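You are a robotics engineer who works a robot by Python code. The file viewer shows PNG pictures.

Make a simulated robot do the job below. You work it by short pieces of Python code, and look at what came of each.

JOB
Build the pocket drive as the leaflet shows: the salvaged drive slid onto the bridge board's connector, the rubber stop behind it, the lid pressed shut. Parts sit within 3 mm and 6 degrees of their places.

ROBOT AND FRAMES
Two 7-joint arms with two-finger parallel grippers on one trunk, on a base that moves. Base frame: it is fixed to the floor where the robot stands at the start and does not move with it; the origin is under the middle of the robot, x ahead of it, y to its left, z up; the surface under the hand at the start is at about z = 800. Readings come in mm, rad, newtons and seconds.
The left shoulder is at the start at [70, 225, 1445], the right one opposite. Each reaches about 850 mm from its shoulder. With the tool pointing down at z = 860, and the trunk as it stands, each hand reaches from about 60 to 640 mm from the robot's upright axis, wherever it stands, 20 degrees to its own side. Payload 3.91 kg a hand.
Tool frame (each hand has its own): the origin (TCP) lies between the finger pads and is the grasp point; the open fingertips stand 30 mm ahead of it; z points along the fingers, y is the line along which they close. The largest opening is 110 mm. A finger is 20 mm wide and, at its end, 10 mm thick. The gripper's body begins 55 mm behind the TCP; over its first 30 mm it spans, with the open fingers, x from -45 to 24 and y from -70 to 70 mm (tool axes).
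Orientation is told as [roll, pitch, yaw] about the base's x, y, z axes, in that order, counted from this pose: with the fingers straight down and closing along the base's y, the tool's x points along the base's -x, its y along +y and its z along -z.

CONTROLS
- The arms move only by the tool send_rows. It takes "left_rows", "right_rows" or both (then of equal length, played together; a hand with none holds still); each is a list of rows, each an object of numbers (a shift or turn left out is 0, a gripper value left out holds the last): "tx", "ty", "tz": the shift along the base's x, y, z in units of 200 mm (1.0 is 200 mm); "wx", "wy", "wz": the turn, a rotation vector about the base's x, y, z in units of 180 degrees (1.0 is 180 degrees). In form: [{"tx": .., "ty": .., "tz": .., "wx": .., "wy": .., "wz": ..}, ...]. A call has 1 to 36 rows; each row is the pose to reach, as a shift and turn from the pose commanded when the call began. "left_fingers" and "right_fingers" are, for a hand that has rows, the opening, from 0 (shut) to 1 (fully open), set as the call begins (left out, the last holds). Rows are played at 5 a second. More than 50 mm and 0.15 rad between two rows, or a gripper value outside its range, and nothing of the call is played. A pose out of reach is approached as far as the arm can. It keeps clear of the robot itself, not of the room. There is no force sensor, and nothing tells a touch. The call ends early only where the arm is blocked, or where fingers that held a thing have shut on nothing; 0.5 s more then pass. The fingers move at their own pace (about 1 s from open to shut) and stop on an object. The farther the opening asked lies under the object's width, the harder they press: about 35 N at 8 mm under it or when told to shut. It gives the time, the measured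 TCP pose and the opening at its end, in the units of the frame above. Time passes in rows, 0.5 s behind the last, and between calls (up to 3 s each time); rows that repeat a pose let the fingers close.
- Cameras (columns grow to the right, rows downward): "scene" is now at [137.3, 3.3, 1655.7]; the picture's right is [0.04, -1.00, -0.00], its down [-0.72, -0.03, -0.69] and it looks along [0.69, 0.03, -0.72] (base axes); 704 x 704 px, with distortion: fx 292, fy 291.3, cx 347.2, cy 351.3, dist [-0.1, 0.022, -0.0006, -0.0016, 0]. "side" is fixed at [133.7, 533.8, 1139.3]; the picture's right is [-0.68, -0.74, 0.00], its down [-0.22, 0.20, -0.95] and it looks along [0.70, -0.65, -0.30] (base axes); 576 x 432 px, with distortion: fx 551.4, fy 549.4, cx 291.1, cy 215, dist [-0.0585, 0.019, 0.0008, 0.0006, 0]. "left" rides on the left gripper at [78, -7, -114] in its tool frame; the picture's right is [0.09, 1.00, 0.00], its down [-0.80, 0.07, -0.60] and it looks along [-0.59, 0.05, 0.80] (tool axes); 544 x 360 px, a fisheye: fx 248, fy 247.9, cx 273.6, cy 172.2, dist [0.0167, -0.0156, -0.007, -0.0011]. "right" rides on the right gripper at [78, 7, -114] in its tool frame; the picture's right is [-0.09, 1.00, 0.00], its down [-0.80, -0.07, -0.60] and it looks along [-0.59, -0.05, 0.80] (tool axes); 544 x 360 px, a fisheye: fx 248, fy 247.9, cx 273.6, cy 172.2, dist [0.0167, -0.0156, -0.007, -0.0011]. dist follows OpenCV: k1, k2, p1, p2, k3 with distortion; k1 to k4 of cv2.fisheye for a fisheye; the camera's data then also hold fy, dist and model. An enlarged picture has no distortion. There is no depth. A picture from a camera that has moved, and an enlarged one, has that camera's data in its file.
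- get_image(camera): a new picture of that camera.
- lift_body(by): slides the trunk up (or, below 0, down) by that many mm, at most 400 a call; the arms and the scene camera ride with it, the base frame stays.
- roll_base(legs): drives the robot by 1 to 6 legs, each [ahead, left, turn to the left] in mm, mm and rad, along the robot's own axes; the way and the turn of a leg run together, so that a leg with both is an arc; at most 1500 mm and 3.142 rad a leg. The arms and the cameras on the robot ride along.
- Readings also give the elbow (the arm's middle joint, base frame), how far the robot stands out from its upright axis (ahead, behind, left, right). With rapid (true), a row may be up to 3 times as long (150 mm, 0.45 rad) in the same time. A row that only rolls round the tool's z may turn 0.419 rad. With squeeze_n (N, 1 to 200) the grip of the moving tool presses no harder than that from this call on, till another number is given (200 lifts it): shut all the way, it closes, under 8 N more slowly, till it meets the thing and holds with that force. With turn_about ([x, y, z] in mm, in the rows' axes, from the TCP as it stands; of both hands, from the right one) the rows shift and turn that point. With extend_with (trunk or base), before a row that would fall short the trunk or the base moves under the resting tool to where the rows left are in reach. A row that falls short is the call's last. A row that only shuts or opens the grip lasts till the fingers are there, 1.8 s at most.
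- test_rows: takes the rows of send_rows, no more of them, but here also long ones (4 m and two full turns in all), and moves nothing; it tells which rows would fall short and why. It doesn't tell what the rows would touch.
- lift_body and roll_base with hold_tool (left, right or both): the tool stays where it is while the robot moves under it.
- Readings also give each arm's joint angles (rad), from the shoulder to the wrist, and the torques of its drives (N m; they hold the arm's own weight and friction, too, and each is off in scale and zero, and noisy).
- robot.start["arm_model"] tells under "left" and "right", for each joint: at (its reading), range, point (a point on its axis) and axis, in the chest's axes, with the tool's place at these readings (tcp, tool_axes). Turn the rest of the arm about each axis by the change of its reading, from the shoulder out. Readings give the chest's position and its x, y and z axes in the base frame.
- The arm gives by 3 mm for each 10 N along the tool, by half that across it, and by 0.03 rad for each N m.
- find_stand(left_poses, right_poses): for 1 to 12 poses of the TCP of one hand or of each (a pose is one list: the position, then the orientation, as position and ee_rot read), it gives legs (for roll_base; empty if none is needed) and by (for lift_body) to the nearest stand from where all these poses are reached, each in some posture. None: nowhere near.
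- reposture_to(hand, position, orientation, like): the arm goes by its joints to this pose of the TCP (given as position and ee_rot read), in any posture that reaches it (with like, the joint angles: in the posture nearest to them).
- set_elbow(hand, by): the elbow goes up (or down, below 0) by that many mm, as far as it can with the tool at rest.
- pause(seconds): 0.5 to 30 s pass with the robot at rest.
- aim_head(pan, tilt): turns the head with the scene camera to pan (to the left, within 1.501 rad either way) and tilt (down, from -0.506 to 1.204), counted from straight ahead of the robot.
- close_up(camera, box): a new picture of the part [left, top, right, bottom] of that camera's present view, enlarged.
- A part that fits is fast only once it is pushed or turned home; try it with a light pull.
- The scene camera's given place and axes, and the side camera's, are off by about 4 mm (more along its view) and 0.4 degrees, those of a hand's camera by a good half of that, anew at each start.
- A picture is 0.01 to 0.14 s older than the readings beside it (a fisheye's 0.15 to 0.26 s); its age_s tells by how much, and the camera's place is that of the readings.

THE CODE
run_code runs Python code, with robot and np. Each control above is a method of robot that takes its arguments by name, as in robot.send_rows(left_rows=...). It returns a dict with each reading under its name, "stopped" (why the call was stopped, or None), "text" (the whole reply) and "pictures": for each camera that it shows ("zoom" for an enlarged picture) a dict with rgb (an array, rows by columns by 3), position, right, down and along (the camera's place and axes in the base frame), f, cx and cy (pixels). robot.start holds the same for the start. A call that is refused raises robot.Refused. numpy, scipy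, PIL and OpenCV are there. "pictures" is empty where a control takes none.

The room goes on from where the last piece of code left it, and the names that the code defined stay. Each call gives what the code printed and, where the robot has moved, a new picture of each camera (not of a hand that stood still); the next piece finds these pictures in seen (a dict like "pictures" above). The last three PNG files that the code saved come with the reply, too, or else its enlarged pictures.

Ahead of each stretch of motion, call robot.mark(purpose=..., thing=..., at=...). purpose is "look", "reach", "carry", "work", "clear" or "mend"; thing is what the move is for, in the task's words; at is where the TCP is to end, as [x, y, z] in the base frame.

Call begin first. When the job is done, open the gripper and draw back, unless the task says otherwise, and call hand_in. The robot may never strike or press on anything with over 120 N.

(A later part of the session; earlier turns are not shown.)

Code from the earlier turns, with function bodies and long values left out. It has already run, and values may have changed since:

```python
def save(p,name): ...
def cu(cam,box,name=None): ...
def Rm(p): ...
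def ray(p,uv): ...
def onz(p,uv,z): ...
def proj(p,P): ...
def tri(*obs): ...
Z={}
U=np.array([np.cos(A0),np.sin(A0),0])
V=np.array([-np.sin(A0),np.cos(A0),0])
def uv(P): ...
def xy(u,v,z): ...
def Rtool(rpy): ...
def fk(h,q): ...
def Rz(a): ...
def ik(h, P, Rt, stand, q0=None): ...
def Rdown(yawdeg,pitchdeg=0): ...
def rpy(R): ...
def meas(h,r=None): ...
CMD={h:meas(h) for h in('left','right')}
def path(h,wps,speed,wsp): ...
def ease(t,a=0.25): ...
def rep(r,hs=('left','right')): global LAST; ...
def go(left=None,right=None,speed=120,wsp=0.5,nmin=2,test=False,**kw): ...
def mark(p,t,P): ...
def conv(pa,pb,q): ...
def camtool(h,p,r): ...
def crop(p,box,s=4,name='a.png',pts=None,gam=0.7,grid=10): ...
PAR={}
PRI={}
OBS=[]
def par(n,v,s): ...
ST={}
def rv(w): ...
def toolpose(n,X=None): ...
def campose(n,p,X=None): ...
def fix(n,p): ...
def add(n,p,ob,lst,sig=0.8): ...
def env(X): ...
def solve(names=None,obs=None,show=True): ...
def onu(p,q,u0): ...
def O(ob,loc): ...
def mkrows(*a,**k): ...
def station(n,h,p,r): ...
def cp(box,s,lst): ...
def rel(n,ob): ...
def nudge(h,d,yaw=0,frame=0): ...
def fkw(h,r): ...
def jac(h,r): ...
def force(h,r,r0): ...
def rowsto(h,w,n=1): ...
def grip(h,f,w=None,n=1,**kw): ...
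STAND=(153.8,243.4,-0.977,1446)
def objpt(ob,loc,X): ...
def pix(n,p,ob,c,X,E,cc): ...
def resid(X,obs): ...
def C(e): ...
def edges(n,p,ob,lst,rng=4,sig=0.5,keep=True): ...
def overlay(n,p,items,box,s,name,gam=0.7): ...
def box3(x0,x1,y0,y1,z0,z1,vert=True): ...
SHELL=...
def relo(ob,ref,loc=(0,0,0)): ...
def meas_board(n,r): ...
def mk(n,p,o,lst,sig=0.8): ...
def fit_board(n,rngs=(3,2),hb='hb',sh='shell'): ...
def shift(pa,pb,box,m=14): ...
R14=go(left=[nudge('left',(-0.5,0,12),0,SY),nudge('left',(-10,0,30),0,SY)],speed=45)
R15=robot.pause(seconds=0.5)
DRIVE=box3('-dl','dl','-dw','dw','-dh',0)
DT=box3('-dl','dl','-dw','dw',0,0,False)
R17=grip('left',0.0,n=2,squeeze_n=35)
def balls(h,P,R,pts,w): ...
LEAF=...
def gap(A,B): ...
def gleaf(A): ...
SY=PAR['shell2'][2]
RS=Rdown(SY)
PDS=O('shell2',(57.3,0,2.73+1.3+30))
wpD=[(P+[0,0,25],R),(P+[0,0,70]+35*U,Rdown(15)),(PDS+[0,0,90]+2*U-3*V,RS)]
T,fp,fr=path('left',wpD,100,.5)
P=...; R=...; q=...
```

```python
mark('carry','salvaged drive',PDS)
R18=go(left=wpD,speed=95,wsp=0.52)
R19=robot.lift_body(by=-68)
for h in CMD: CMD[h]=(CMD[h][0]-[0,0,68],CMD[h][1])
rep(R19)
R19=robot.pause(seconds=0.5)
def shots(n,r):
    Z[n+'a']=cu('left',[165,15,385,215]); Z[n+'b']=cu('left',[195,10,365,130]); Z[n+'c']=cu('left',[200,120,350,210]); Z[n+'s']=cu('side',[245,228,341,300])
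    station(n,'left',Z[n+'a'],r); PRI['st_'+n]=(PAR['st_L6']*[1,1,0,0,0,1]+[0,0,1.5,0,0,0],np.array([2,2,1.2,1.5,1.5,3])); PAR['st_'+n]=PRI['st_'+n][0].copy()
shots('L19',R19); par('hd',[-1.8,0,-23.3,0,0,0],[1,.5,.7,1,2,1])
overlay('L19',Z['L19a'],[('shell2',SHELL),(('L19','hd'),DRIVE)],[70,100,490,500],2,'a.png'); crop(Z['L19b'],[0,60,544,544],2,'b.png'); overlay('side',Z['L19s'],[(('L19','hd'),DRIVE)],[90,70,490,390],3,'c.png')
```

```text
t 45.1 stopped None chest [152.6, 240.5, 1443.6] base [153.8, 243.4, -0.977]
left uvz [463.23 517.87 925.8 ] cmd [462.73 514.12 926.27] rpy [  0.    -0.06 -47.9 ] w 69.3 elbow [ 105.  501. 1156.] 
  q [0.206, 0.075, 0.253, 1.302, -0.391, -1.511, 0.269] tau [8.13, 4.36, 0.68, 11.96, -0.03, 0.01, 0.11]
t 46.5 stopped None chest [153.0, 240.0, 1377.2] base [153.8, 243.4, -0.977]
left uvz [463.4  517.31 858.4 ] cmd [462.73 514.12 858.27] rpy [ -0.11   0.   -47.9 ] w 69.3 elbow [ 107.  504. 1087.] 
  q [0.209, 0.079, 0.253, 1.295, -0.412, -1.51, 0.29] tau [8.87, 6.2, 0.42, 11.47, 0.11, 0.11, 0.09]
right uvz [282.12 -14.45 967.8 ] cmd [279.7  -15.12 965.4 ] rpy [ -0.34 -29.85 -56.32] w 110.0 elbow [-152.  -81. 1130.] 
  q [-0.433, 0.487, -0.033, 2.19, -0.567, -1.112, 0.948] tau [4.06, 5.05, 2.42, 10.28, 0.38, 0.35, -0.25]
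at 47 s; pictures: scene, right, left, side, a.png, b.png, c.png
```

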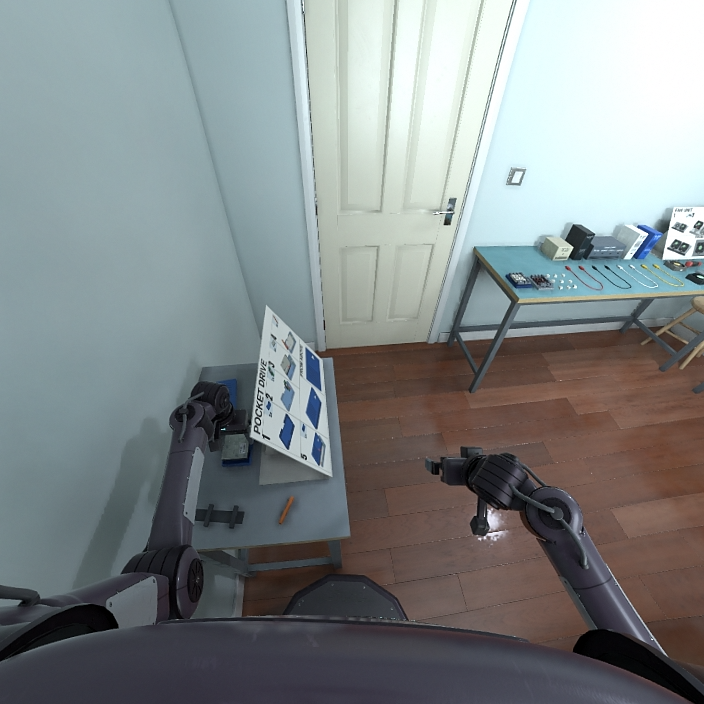

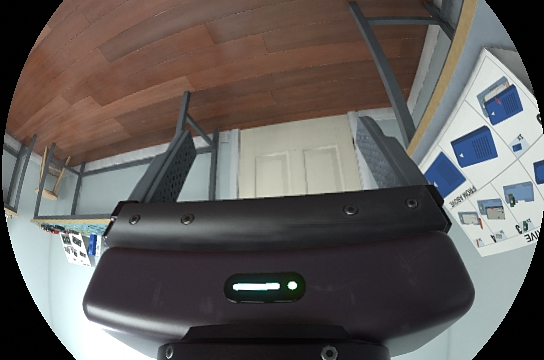

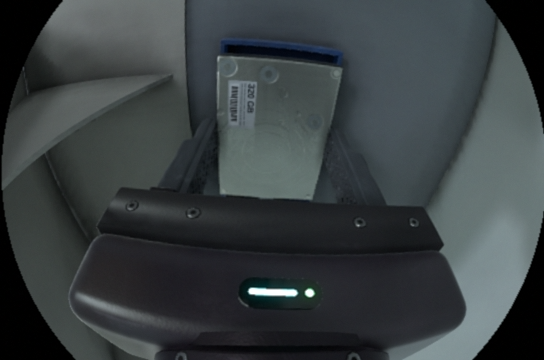

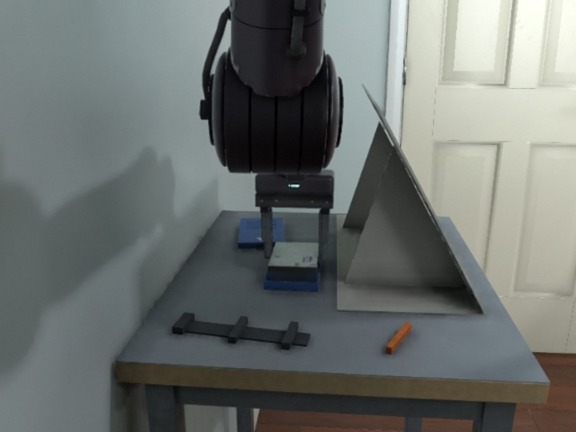

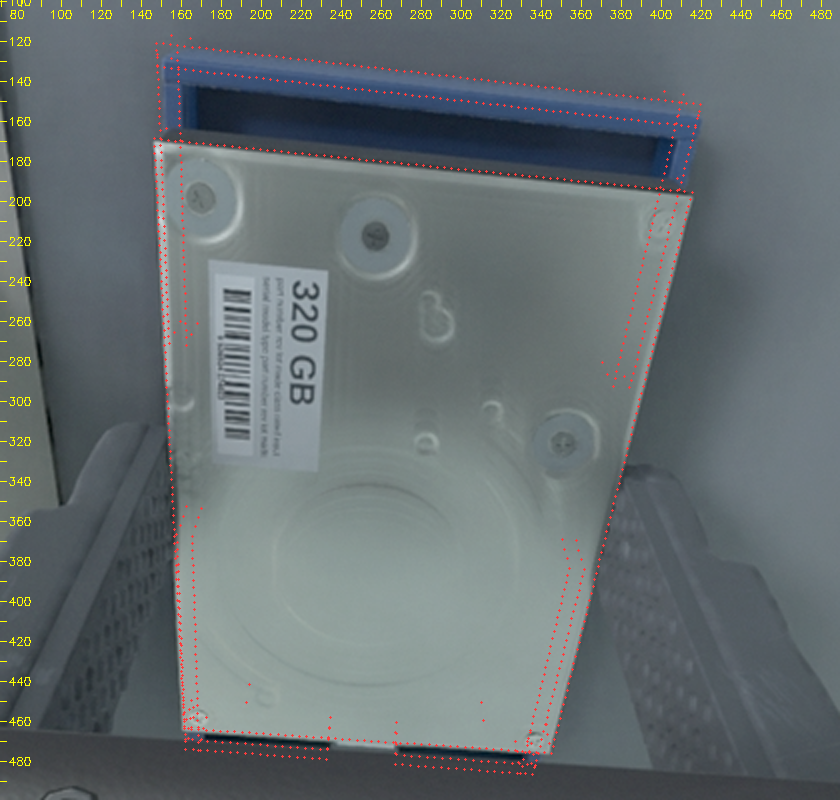

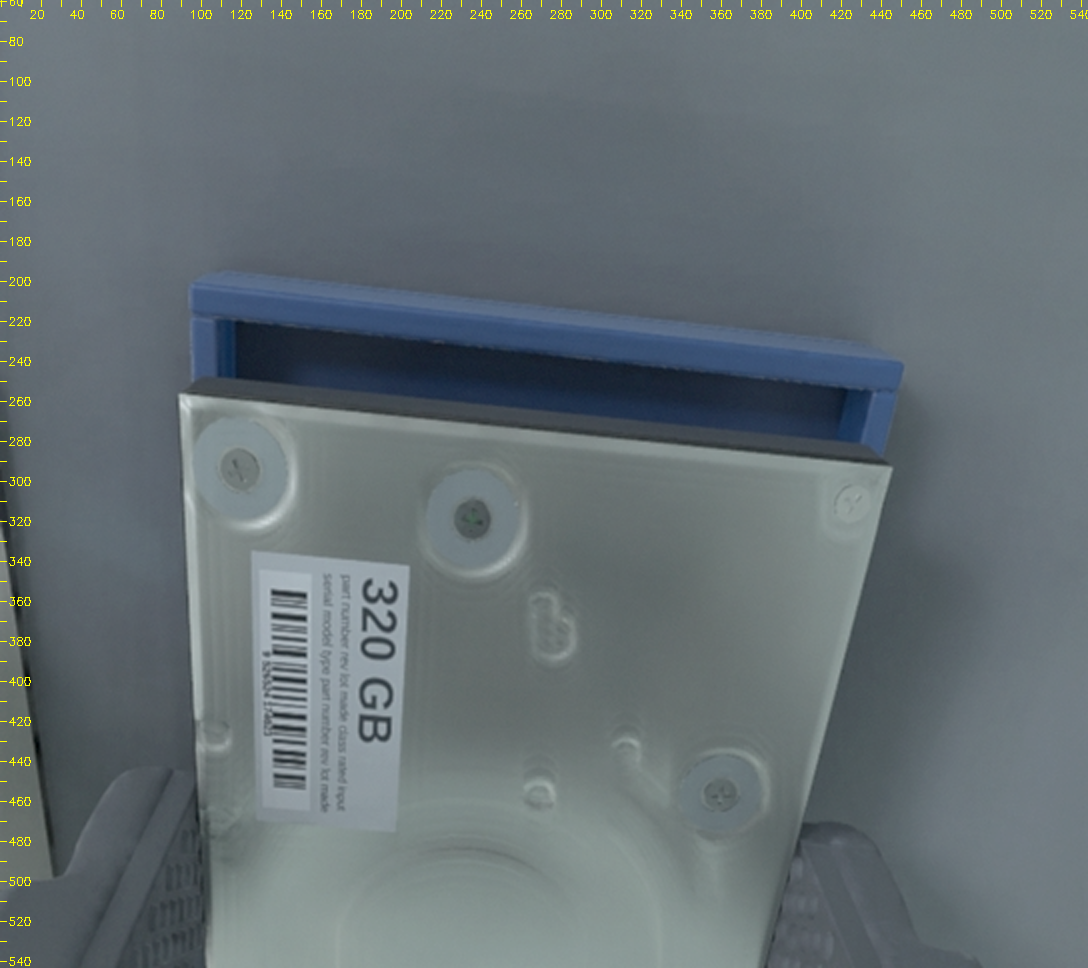

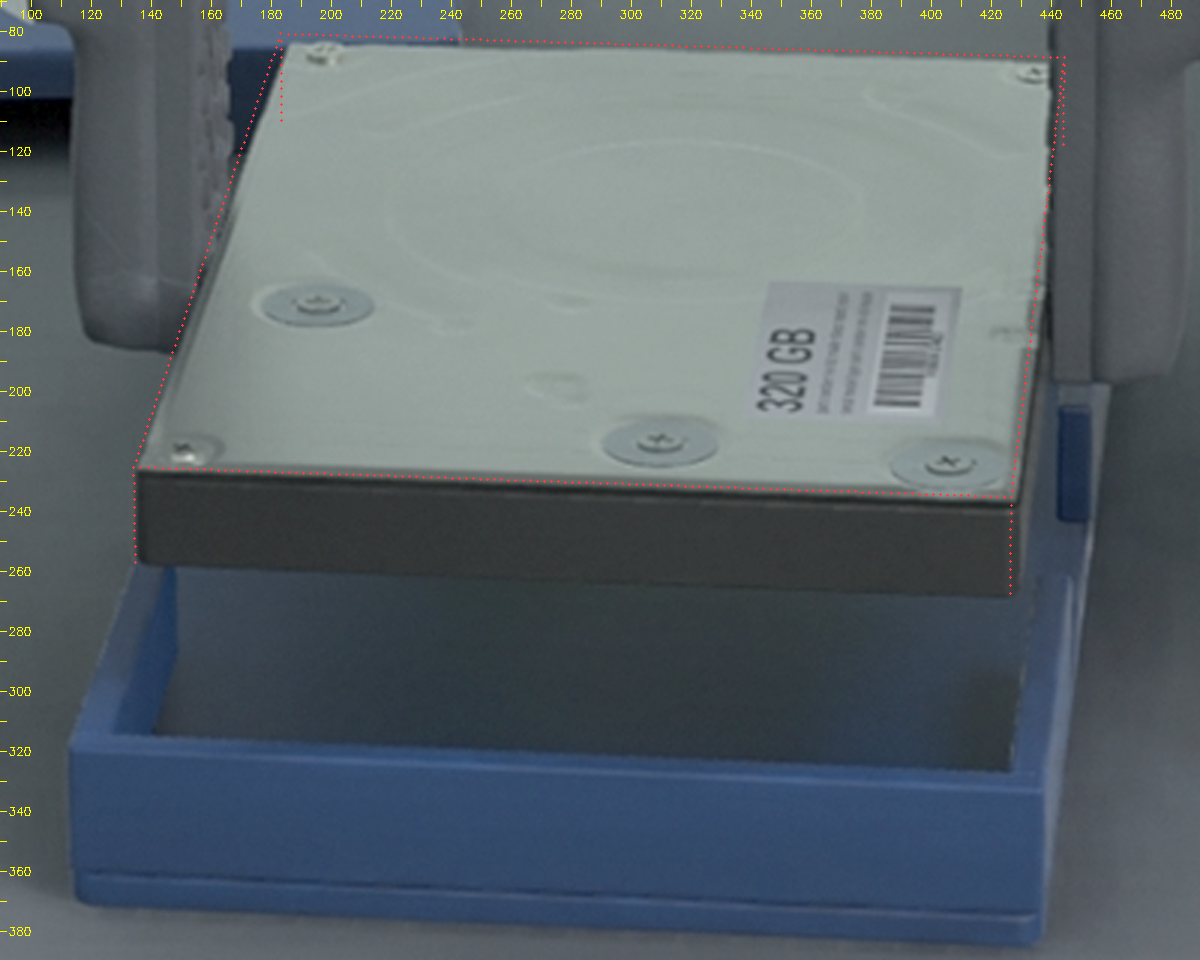

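```python
par('DL',49.6,.5); par('DW',34.7,.2)
n0=len(OBS); HD=('L19','hd')
add('L19',Z['L19b'],'shell2',cp([0,60],2,[('0,-Wh,H',(190,284)),('0,Wh,H',(905,362)),('tr,t-Wh,H',(217,319)),('tr,Wh-t,H',(873,391))]),0.7)
add('L19',Z['L19a'],'shell2',cp([70,100],2,[('L-t,-g,H',(331,749)),('L-t,g,H',(396,753))]),1)
add('L19',Z['L19b'],HD,cp([0,60],2,[('-dl,-dw,0',(179,393)),('-dl,dw,0',(893,466)),('*pB,0',(239,470)),('*pC,0',(472,519)),('*pE,0',(721,795)),('-DL,-DW,-dh',(200,376)),('-DL,DW,-dh',(868,446))]),0.7)
add('side',Z['L19s'],HD,cp([90,70],3,[('dl,dw,0',(289,43)),('-dl,dw,0',(138,471)),('-dl,-dw,0',(1016,500)),('-DL,DW,-dh',(136,562)),('-DL,-DW,-dh',(1019,597))]),0.7)
solve(['st_L19','hd','DL','DW'],OBS[n0:])
edges('L19',Z['L19a'],HD,DT,rng=2,sig=.3)
SR=[('tr,t-Wh,H','tr,Wh-t,H'),('0,-Wh,H','12,-Wh,H'),('0,Wh,H','12,Wh,H')]
edges('L19',Z['L19b'],'shell2',SR,rng=2,sig=.3); edges('L19',Z['L19b'],HD,[('-DL,-DW,-dh','-DL,DW,-dh')],rng=2,sig=.3)
DS=[('dl,dw,0','dl,-dw,0'),('-DL,DW,-dh','-DL,-DW,-dh'),('-dl,dw,0','-dl,-dw,0'),('dl,dw,0','10,dw,0'),('-DL,DW,-dh','-DL,DW,0')]
edges('side',Z['L19s'],HD,DS,rng=2,sig=.3)
solve(['st_L19','hd','DL','DW','dh'],OBS[n0:])
relo(HD,'shell2'); E=env(PAR); print('free from',E['tr'],'to',E['bx']+E['c1'],'mid',(E['tr']+E['bx']+E['c1'])/2)
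```

```text
rms 2.8138709262648023
 big L19 shell2 0,-Wh,H [-0.71 -6.61]
 big L19 shell2 0,Wh,H [ 0.97 -4.52]
 big L19 shell2 tr,t-Wh,H [0.26 4.4 ]
 big L19 shell2 tr,Wh-t,H [-2.13  4.87]
 big L19 ('L19', 'hd') *pB,0 [1.95 0.26]
 big L19 ('L19', 'hd') -DL,DW,-dh [2.48 0.26]
st_L19 [ 0.41  3.36  1.59 -0.84 -0.12  7.75] +-[0.24 0.23 0.26 1.52 1.46 1.64]; hd [ -1.46  -0.05 -23.71   0.06   0.44  -0.22] +-[0.08 0.08 0.28 0.19 0.17 0.09]; DL [49.26] +-[0.11]; DW [34.29] +-[0.13]
rms 2.6058072399556598
 big L19 shell2 0,-Wh,H [-0.26 -8.25]
 big L19 shell2 0,Wh,H [ 2.34 -4.81]
 big L19 shell2 tr,t-Wh,H [0.66 2.92]
 big L19 shell2 tr,Wh-t,H [-0.88  4.62]
 big L19 shell2 L-t,g,H [0.67 2.73]
 big L19 ('L19', 'hd') *pB,0 [2.19 0.19]
 big L19 ('L19', 'hd') -DL,-DW,-dh [-2.71 -1.02]
 big L19 ('L19', 'hd') -DL,DW,-dh [4.21 0.07]
 big side ('L19', 'hd') -DL,DW,-dh [0.58 1.95]
 big L19 ('L19', 'hd') -dl,-dw,0 | dl,-dw,0 [0.76 0.47]
 big L19 shell2 tr,t-Wh,H | tr,Wh-t,H [-0.83  0.33]
 big L19 shell2 0,-Wh,H | 12,-Wh,H [-1.16 -0.84]
 big L19 shell2 0,Wh,H | 12,Wh,H [ 0.9  -0.26]
st_L19 [ 0.72  3.13  1.07  0.44  3.38 10.46] +-[0.1  0.08 0.12 1.33 2.08 1.2 ]; hd [ -1.46  -0.06 -23.26   0.02   0.02  -0.32] +-[0.05 0.05 0.12 0.14 0.09 0.06]; DL [49.46] +-[0.06]; DW [34.53] +-[0.06]; dh [8.06] +-[0.09]
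('L19', 'hd') in shell2 [57.   -0.59 33.72] [-0.23  0.13  0.34]
free from 4.92604726493154 to 105.78078034410215 mid 55.35341380451685
at 47 s; pictures: none, as the robot has not moved
```

```python
OBS[:]=[o for o in OBS if not (o[0]=='L14' and o[3].startswith('tr,')) and not ((o[0]=='L19' or o[2]==HD) and '|' in o[3])]
PAR['tr']=np.array([2.9]); sel=lambda:[o for o in OBS if o[0]=='L19' or o[2]==HD]
OBS[:]=[o for o in OBS if not (o[0]=='L19' and o[3].startswith('-DL'))]
solve(['st_L19','hd','tr'],sel())
edges('L19',Z['L19a'],HD,DT,rng=2,sig=.3); edges('L19',Z['L19b'],'shell2',SR,rng=2,sig=.3); edges('L19',Z['L19b'],HD,[('-DL,-DW,-dh','-DL,DW,-dh')],rng=2,sig=.3); edges('side',Z['L19s'],HD,DS,rng=2,sig=.3)
solve(['st_L19','hd','DL','DW','dh','tr'],sel())
relo(HD,'shell2')
overlay('L19',Z['L19c'],[('shell2',SHELL),(HD,DT)],[80,330,480,450],3,'a.png')
```

```text
rms 1.1168033961752428
 big L19 shell2 L-t,-g,H [-0.23  3.1 ]
 big L19 shell2 L-t,g,H [1.38 3.59]
st_L19 [-0.35  4.02  1.53 -1.22 -0.57  6.18] +-[0.11 0.11 0.23 1.61 1.49 1.27]; hd [ -1.57  -0.06 -23.2    0.04   0.55  -0.19] +-[0.08 0.08 0.24 0.2  0.17 0.1 ]; tr [3.03] +-[0.14]
rms 1.2933917039989349
 big L19 shell2 L-t,-g,H [-0.42  3.81]
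 big L19 shell2 L-t,g,H [1.23 4.35]
 big L19 shell2 0,-Wh,H | 12,-Wh,H [-0.81 -0.66]
 big L19 shell2 0,Wh,H | 12,Wh,H [ 0.76 -0.36]
st_L19 [-0.35  4.    1.31  0.19  1.39  7.57] +-[0.11 0.1  0.11 1.3  1.5  0.98]; hd [ -1.54  -0.06 -22.96  -0.04   0.14  -0.21] +-[0.05 0.05 0.11 0.13 0.08 0.06]; DL [49.47] +-[0.06]; DW [34.52] +-[0.06]; dh [8.] +-[0.09]; tr [2.92] +-[0.11]
('L19', 'hd') in shell2 [55.6  -0.79 34.26] [-0.22  0.16  0.28]
at 47 s; pictures: a.png
```

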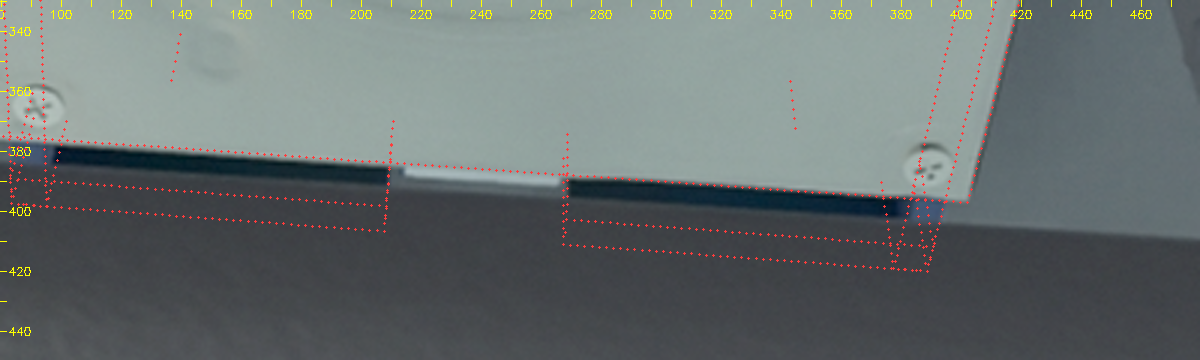

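```python
OBS[:]=[o for o in OBS if not (o[0]=='L19' and o[3].startswith('L-t'))]
solve(['st_L19','hd','DL','DW','dh','tr'],sel(),show=False); d,a=relo(HD,'shell2')
R20=go(left=[nudge('left',(54.3-d[0],-d[1],22.8-d[2]),-a[2],SY)],speed=15)
R20=robot.pause(seconds=0.5)
def carry_pred(n,n0,r,r0):
    # start the fit from the last fitted pose plus the commanded move
    P0,R0_=toolpose(n0); h,P,R,w=ST[n]; dP=CMD['left'][0]-CM0[0]; dR=CMD['left'][1]@CM0[1].T
    ST[n]=(h,P0+dP,dR@R0_,w); par('st_'+n,np.zeros(6),[.7,.7,.7,2,2,3])
CM0=(CMD['left'][0]-Rz(np.radians(SY))@[54.3-d[0],-d[1],22.8-d[2]],Rz(np.radians(a[2]))@CMD['left'][1])
shots('L20',R20); carry_pred('L20','L19',R20,R19)
def fit_drive(n,sh='shell2',SRx=None):
    for rng in(3.5,2):
        ob=edges(n,Z[n+'b'],sh,SRx or [('tr,t-Wh,H','tr,Wh-t,H'),('0,-Wh,H','n1,-Wh,H'),('0,Wh,H','n1,Wh,H')],rng=rng,sig=.3,keep=False)+edges('side',Z[n+'s'],(n,'hd'),DS[:1]+DS[2:4],rng=rng,sig=.3,keep=False)
        solve(['st_'+n],ob,show=False)
    print('slip px',resid(PAR,edges(n,Z[n+'a'],(n,'hd'),DT,rng=2,keep=False)).mean(1)*.5)
    return relo((n,'hd'),sh)
fit_drive('L20')
overlay('L20',Z['L20a'],[('shell2',SHELL)],[120,110,450,490],3,'a.png'); overlay('side',Z['L20s'],[(('L20','hd'),DT)],[90,70,490,390],3,'b.png'); crop(Z['L20b'],[60,190,490,350],3,'c.png')
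```

```text
rms 1.0451646917474218
 big L19 shell2 0,-Wh,H | 12,-Wh,H [-0.81 -0.66]
 big L19 shell2 0,Wh,H | 12,Wh,H [ 0.78 -0.34]
('L19', 'hd') in shell2 [55.56 -0.79 34.26] [-0.23  0.17  0.28]
t 48.0 stopped None chest [152.9, 239.9, 1377.2] base [153.8, 243.4, -0.977]
left uvz [460.97 519.1  845.8 ] cmd [461.48 514.92 846.81] rpy [ -0.11   0.11 -48.07] w 69.3 elbow [ 105.  510. 1089.] 
  q [0.204, 0.091, 0.243, 1.264, -0.405, -1.473, 0.29] tau [8.56, 5.08, 1.22, 11.56, -0.02, -0.02, 0.08]
rms 1.0267804942883498
rms 0.7222626942042075
slip px [ 0.4   0.2  -0.05 -0.05]
('L20', 'hd') in shell2 [53.52  1.17 22.64] [-0.26  0.14  0.22]
at 49 s; pictures: scene, left, side, a.png, b.png, c.png
```

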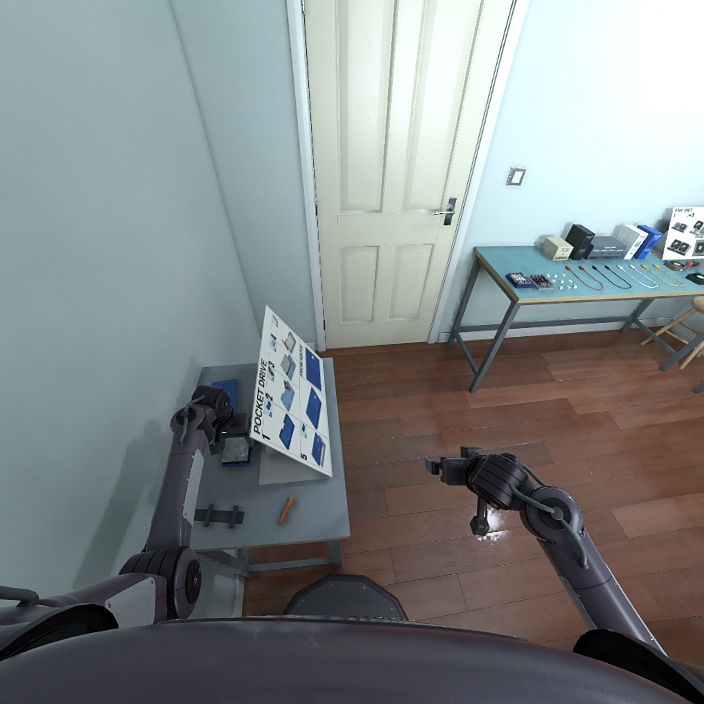

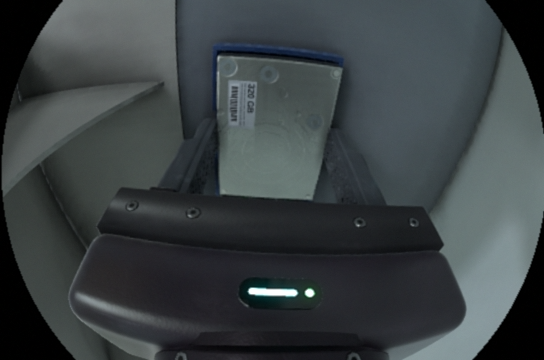

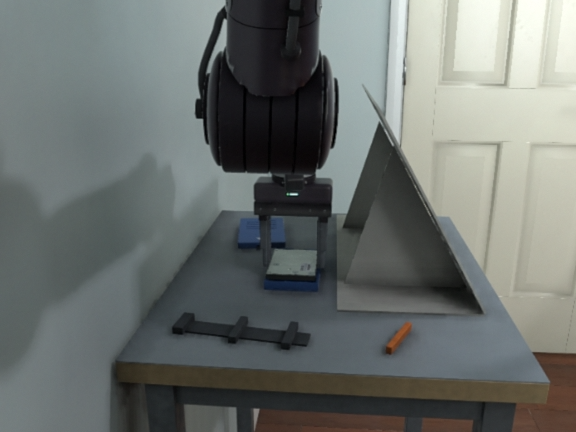

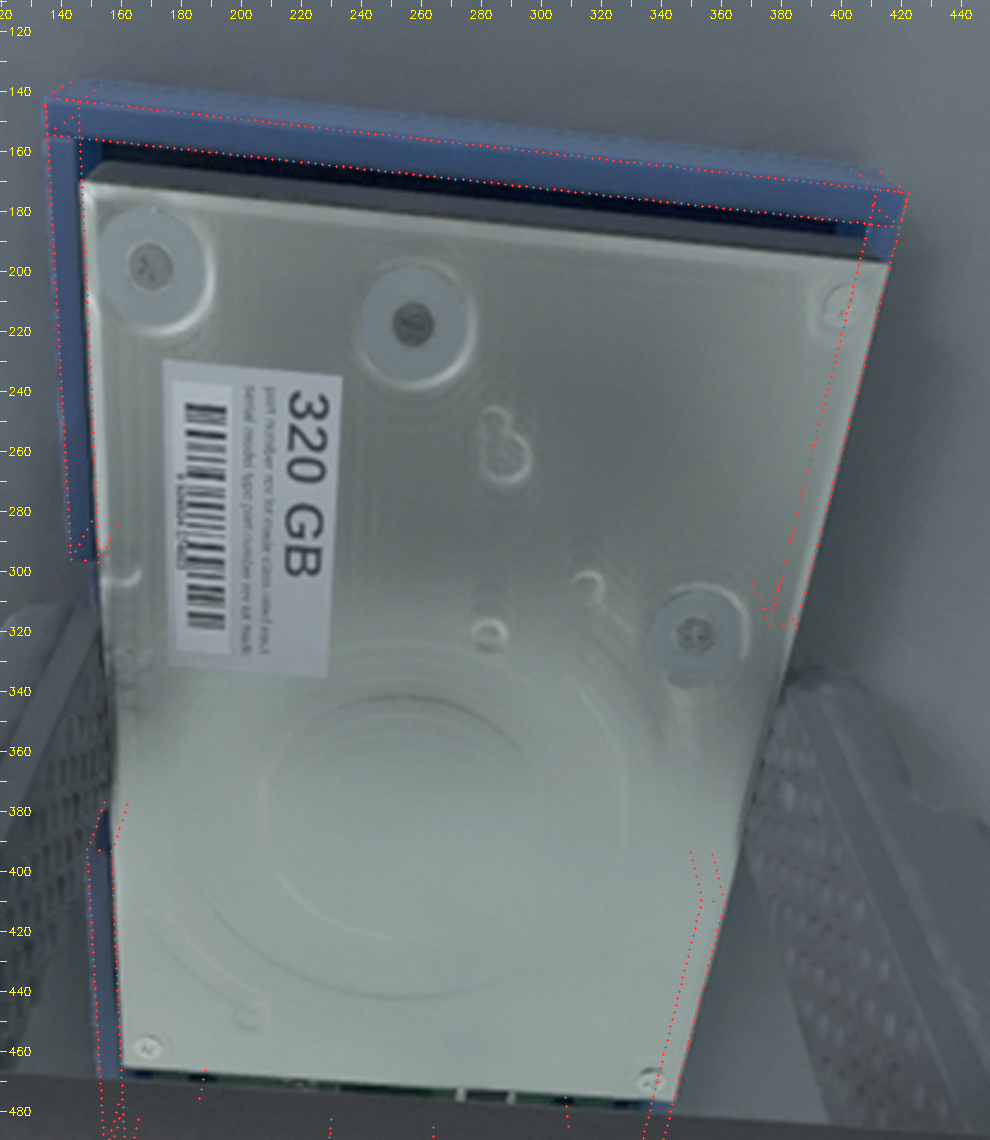

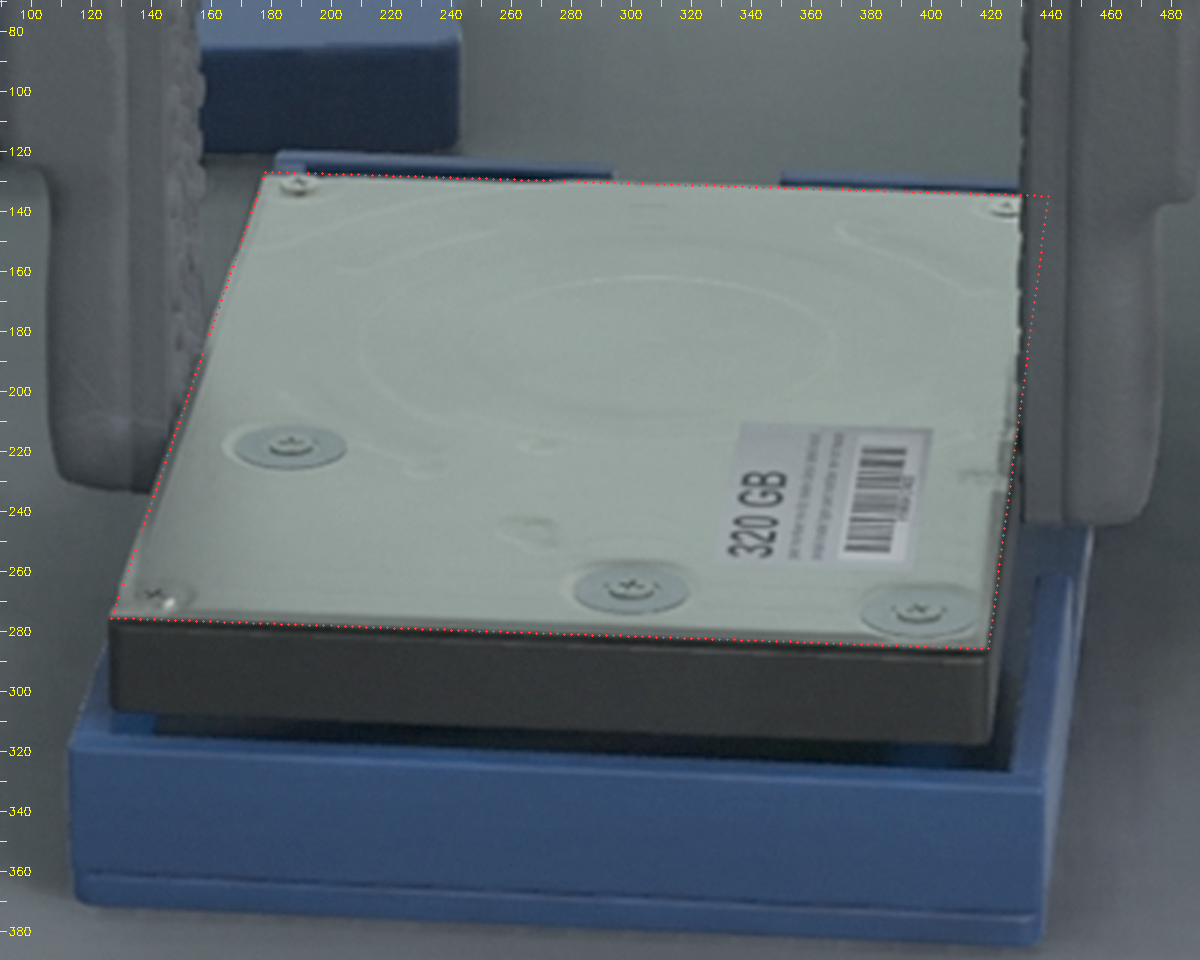

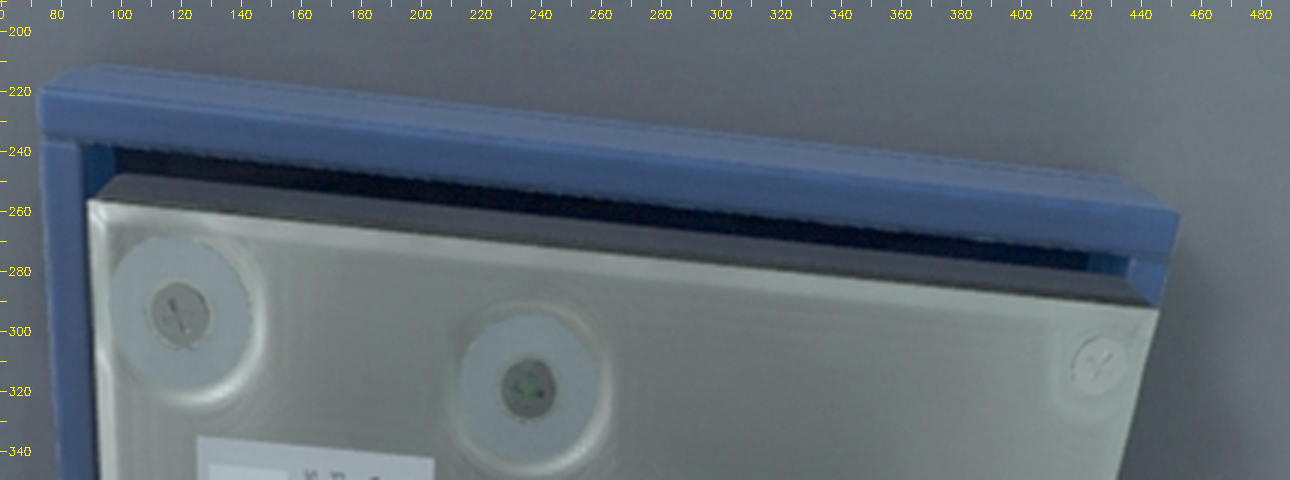

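```python
CM0=CMD['left']
R21=go(left=[nudge('left',(0.5,-1.0,-0.6),-0.15,SY)],speed=10)
R21=robot.pause(seconds=0.5)
shots('L21',R21); carry_pred('L21','L20',R21,R20); fit_drive('L21')
overlay('L21',Z['L21a'],[('shell2',SHELL)],[120,110,450,490],3,'a.png'); overlay('side',Z['L21s'],[(('L21','hd'),DT)],[90,70,490,390],2,'b.png')
```

```text
t 49.0 stopped None chest [153.0, 239.9, 1377.2] base [153.8, 243.4, -0.977]
left uvz [461.11 517.76 845.3 ] cmd [461.97 513.92 846.21] rpy [ -0.06   0.   -48.53] w 69.3 elbow [ 108.  504. 1088.] 
  q [0.209, 0.091, 0.239, 1.258, -0.407, -1.473, 0.286] tau [8.72, 5.88, 0.92, 11.18, -0.08, -0.02, 0.03]
rms 2.3722896525073156
 big L21 shell2 0,-Wh,H | n1,-Wh,H [ 0.28 -1.6 ]
 big L21 shell2 0,Wh,H | n1,Wh,H [-0.07  1.75]
rms 2.7369329343695274
 big L21 shell2 0,-Wh,H | n1,-Wh,H [-0.27 -1.98]
 big L21 shell2 0,Wh,H | n1,Wh,H [1.19 1.4 ]
slip px [ 0.3   0.2   0.05 -0.05]
('L21', 'hd') in shell2 [54.44  0.25 22.68] [-0.29  0.22 -0.47]
at 50 s; pictures: scene, side, a.png, b.png
```

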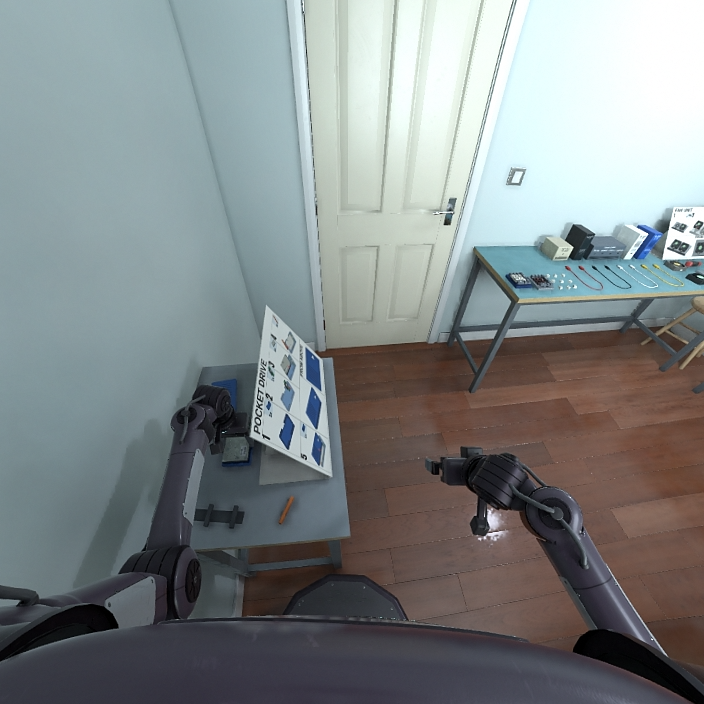

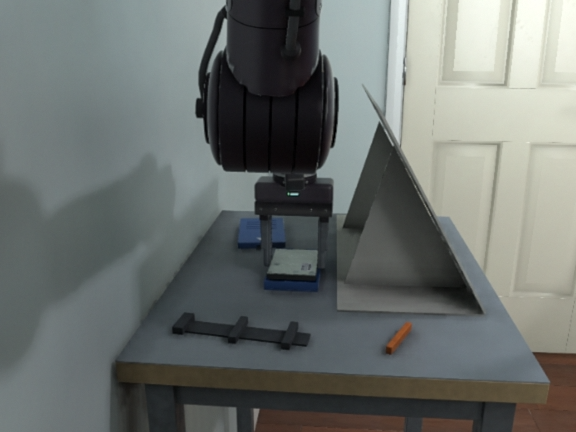

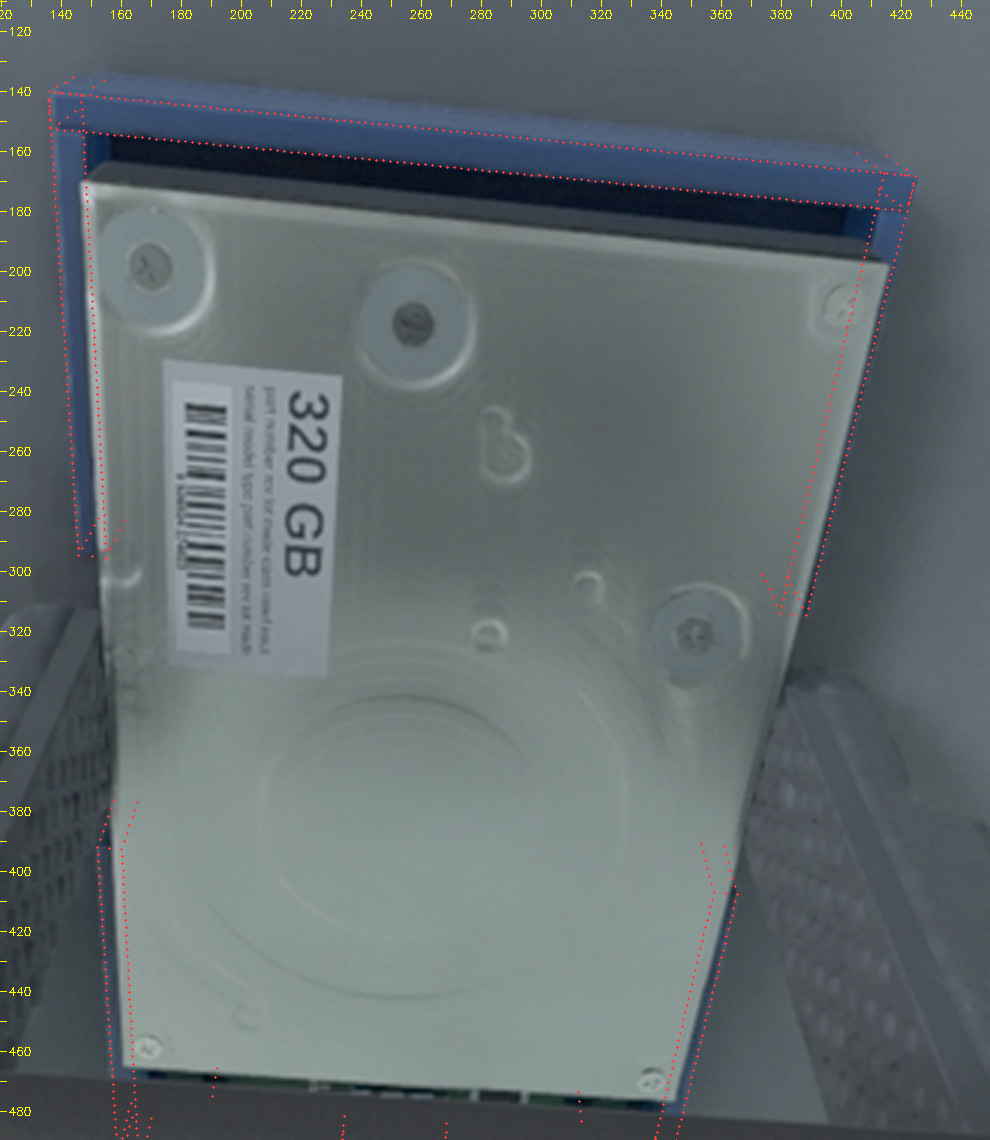

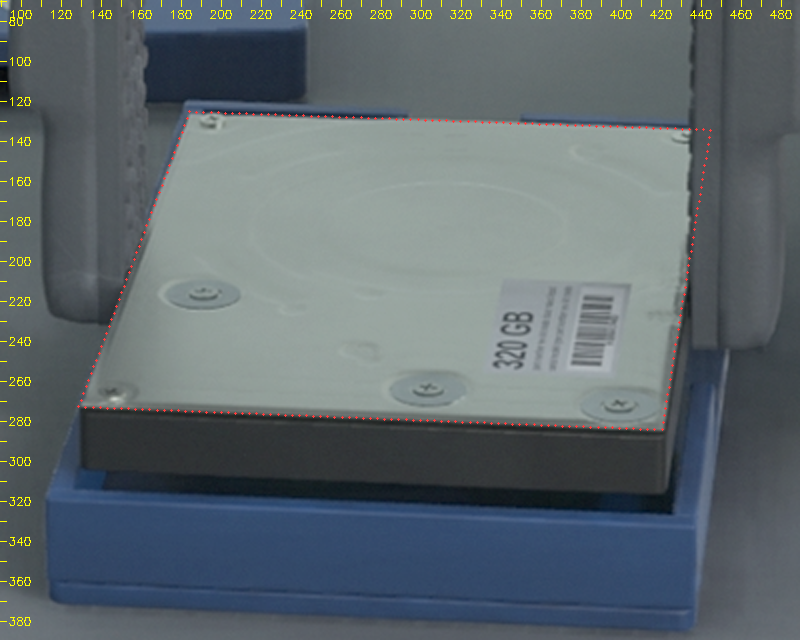

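```python
CM0=CMD['left']
R22=go(left=[nudge('left',(0,-0.05,-4.5),0,SY)],speed=8)
force('left',R22,R21)
s22=cu('side',[245,228,341,300]); a=shift(Z['L21s'],s22,[335,205,405,285],20); b=shift(Z['L21s'],s22,[165,200,215,230],20); c=shift(Z['L21s'],s22,[410,350,450,395]); print(a,b,c)
if a[0][1]>15 and b[0][1]>14:
    R22=go(left=[nudge('left',(0,0,-7.0),0,SY)],speed=10)
    R22=robot.pause(seconds=0.5); force('left',R22,R21)
shots('L22',R22); carry_pred('L22','L21',R22,R21); fit_drive('L22')
overlay('L22',Z['L22a'],[('shell2',SHELL)],[110,110,450,490],3,'a.png'); overlay('side',Z['L22s'],[(('L22','hd'),DT)],[90,70,490,390],3,'b.png')
```

```text
t 50.6 stopped None chest [153.0, 239.9, 1377.2] base [153.8, 243.4, -0.977]
left uvz [462.6  517.63 840.8 ] cmd [461.96 513.87 841.71] rpy [ -0.11   0.06 -48.47] w 69.3 elbow [ 109.  510. 1092.] 
  q [0.213, 0.096, 0.232, 1.237, -0.401, -1.457, 0.286] tau [8.69, 6.08, 0.7, 11.31, 0.06, 0.03, 0.0]
force on left (u,v,z) N [-0.4 -1.2  0.7] dtau [ 0.15  0.98 -0.16 -0.52  0.11 -0.01 -0.07]
(array([ 1.2, 18.6]), 0.98) (array([ 1.4, 18.2]), 0.97) (array([0., 0.]), 0.99)
t 51.5 stopped None chest [152.8, 240.0, 1377.2] base [153.8, 243.4, -0.977]
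left uvz [462.28 518.46 835.3 ] cmd [461.96 513.87 834.71] rpy [  0.    -0.11 -48.47] w 69.3 elbow [ 111.  511. 1091.] 
  q [0.215, 0.103, 0.22, 1.216, -0.393, -1.435, 0.288] tau [7.26, 5.84, 0.7, 10.86, 0.05, 0.16, 0.1]
force on left (u,v,z) N [ 0.7 -0.   2.2] dtau [-0.91 -0.03 -0.61 -1.54  0.01 -0.19  0.03]
rms 2.7647634039814157
 big L22 shell2 0,-Wh,H | n1,-Wh,H [0.64 0.75]
 big L22 shell2 0,Wh,H | n1,Wh,H [-1.94 -1.62]
rms 3.2445958120067706
 big L22 shell2 0,-Wh,H | n1,-Wh,H [0.93 0.94]
 big L22 shell2 0,Wh,H | n1,Wh,H [-2.2  -1.76]
 big side ('L22', 'hd') -dl,dw,0 | -dl,-dw,0 [-1.08 -0.49]
slip px [0.25 0.1  0.1  0.1 ]
('L22', 'hd') in shell2 [55.   -0.17 11.7 ] [-0.4   0.44 -0.37]
at 52 s; pictures: scene, left, side, a.png, b.png
```

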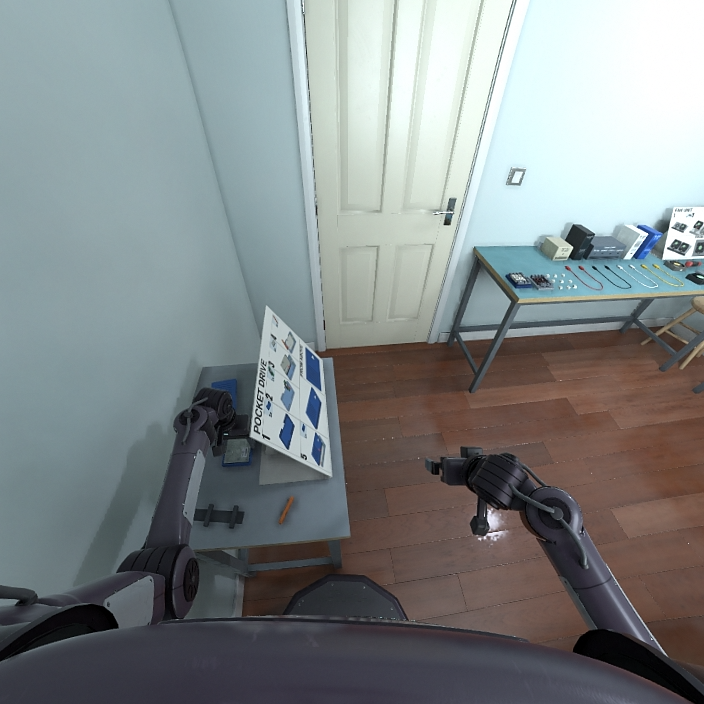

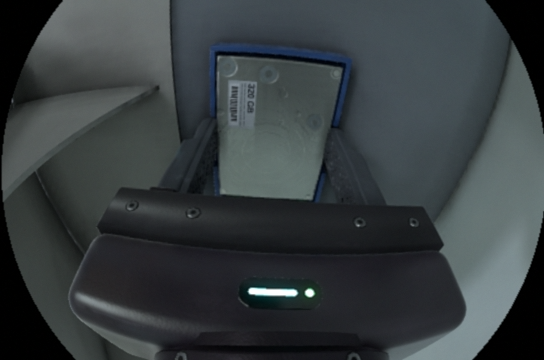

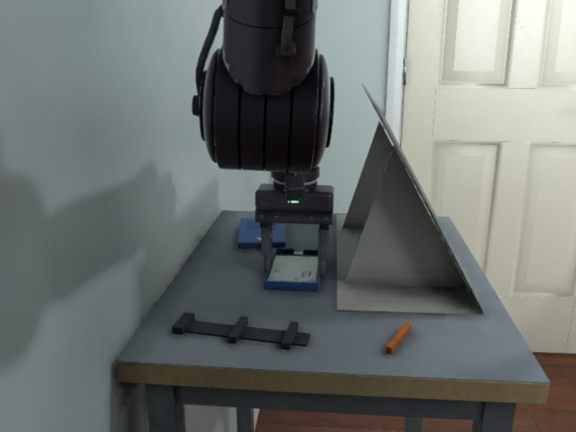

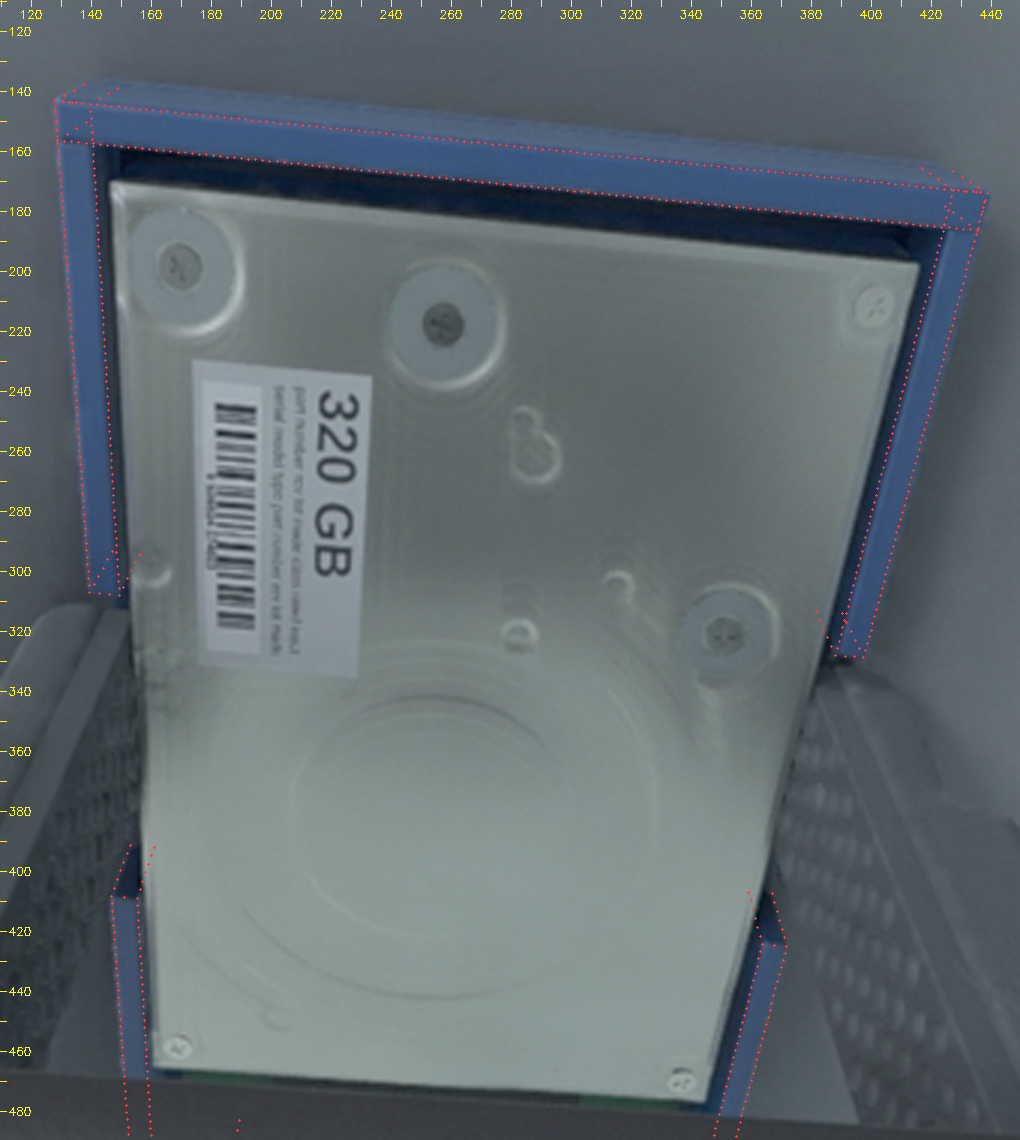

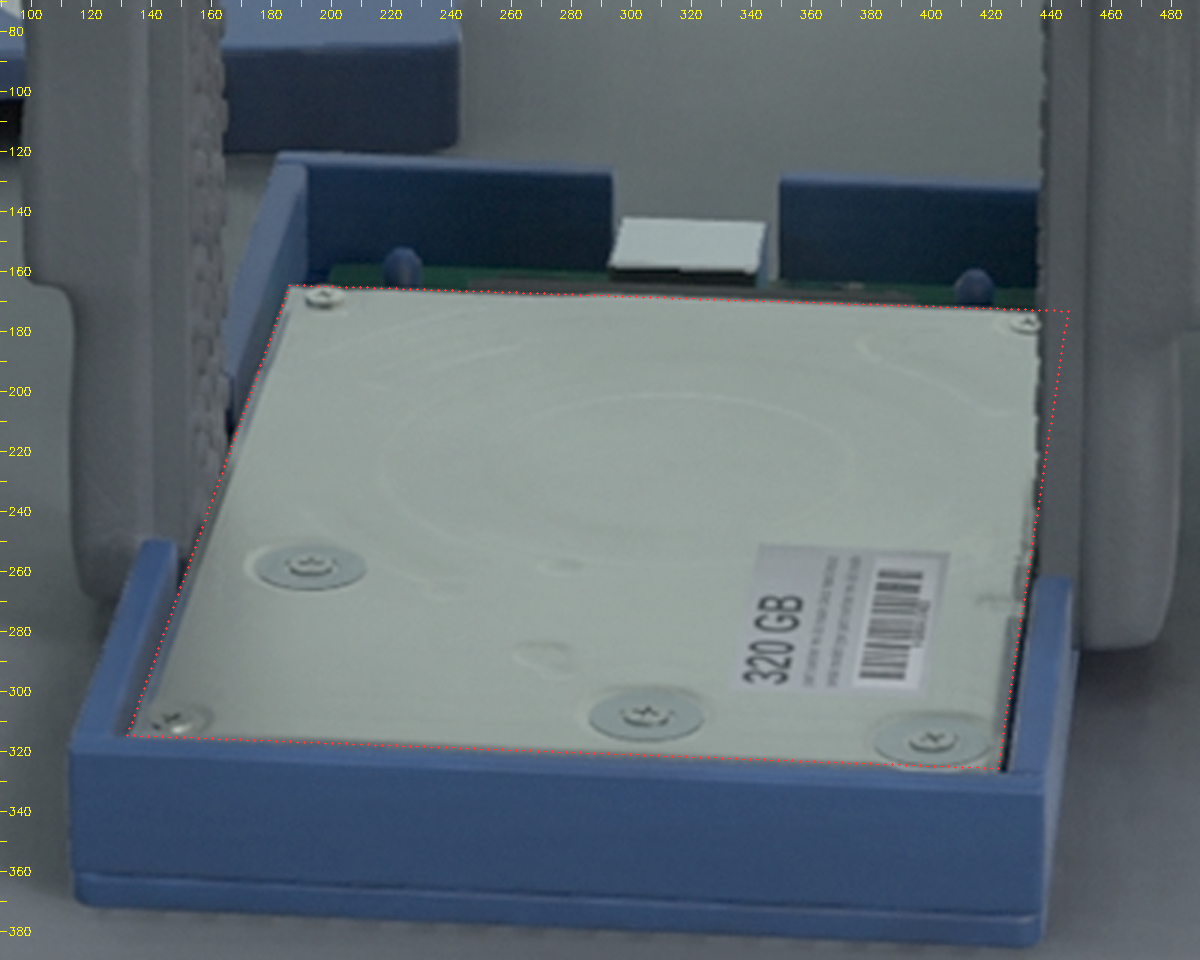

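```python
CM0=CMD['left']; w=nudge('left',(4.5,0,-0.4),0.1,SY)
mark('work','salvaged drive',w[0])
R23=go(left=[nudge('left',(1,0,-0.4),0.1,SY),w],speed=6)
R23=robot.pause(seconds=0.5); force('left',R23,R21)
shots('L23',R23)
def status(n,n0='L22'):
    print('side: label',shift(Z[n0+'s'],Z[n+'s'],[335,248,405,300],25),'shell rear',shift(Z[n0+'s'],Z[n+'s'],[105,310,135,380],25),'shell front',shift(Z[n0+'s'],Z[n+'s'],[280,118,365,138],25),'usb',shift(Z[n0+'s'],Z[n+'s'],[296,137,342,156],20))
    print('hand cam: rear wall',shift(Z[n0+'a'],Z[n+'a'],[118,130,200,158],45),'label',shift(Z[n0+'a'],Z[n+'a'],[175,230,235,330]))
status('L23')
crop(Z['L23a'],[110,100,450,490],3,'a.png'); crop(Z['L23s'],[90,70,490,390],3,'b.png')
```

```text
t 53.0 stopped None chest [152.5, 240.5, 1377.2] base [153.8, 243.4, -0.977]
left uvz [464.4  518.56 836.2 ] cmd [466.46 513.81 834.31] rpy [  0.17  -0.06 -48.3 ] w 69.3 elbow [ 114.  511. 1090.] 
  q [0.227, 0.106, 0.215, 1.201, -0.389, -1.431, 0.288] tau [8.04, 4.78, 0.51, 11.09, -0.1, 0.45, 0.02]
force on left (u,v,z) N [-0.8  1.2  3.2] dtau [-0.73 -1.06 -0.09 -1.02 -0.13  0.25 -0.05]
side: label (array([ 2. , -4.8]), 0.98) shell rear (array([-0.2,  0. ]), 0.98) shell front (array([0.2, 0. ]), 1.0) usb (array([ 1. , -0.4]), 1.0)
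hand cam: rear wall (array([  0. , -13.8]), 0.97) label (array([0., 0.]), 1.0)
at 54 s; pictures: scene, side, a.png, b.png
```

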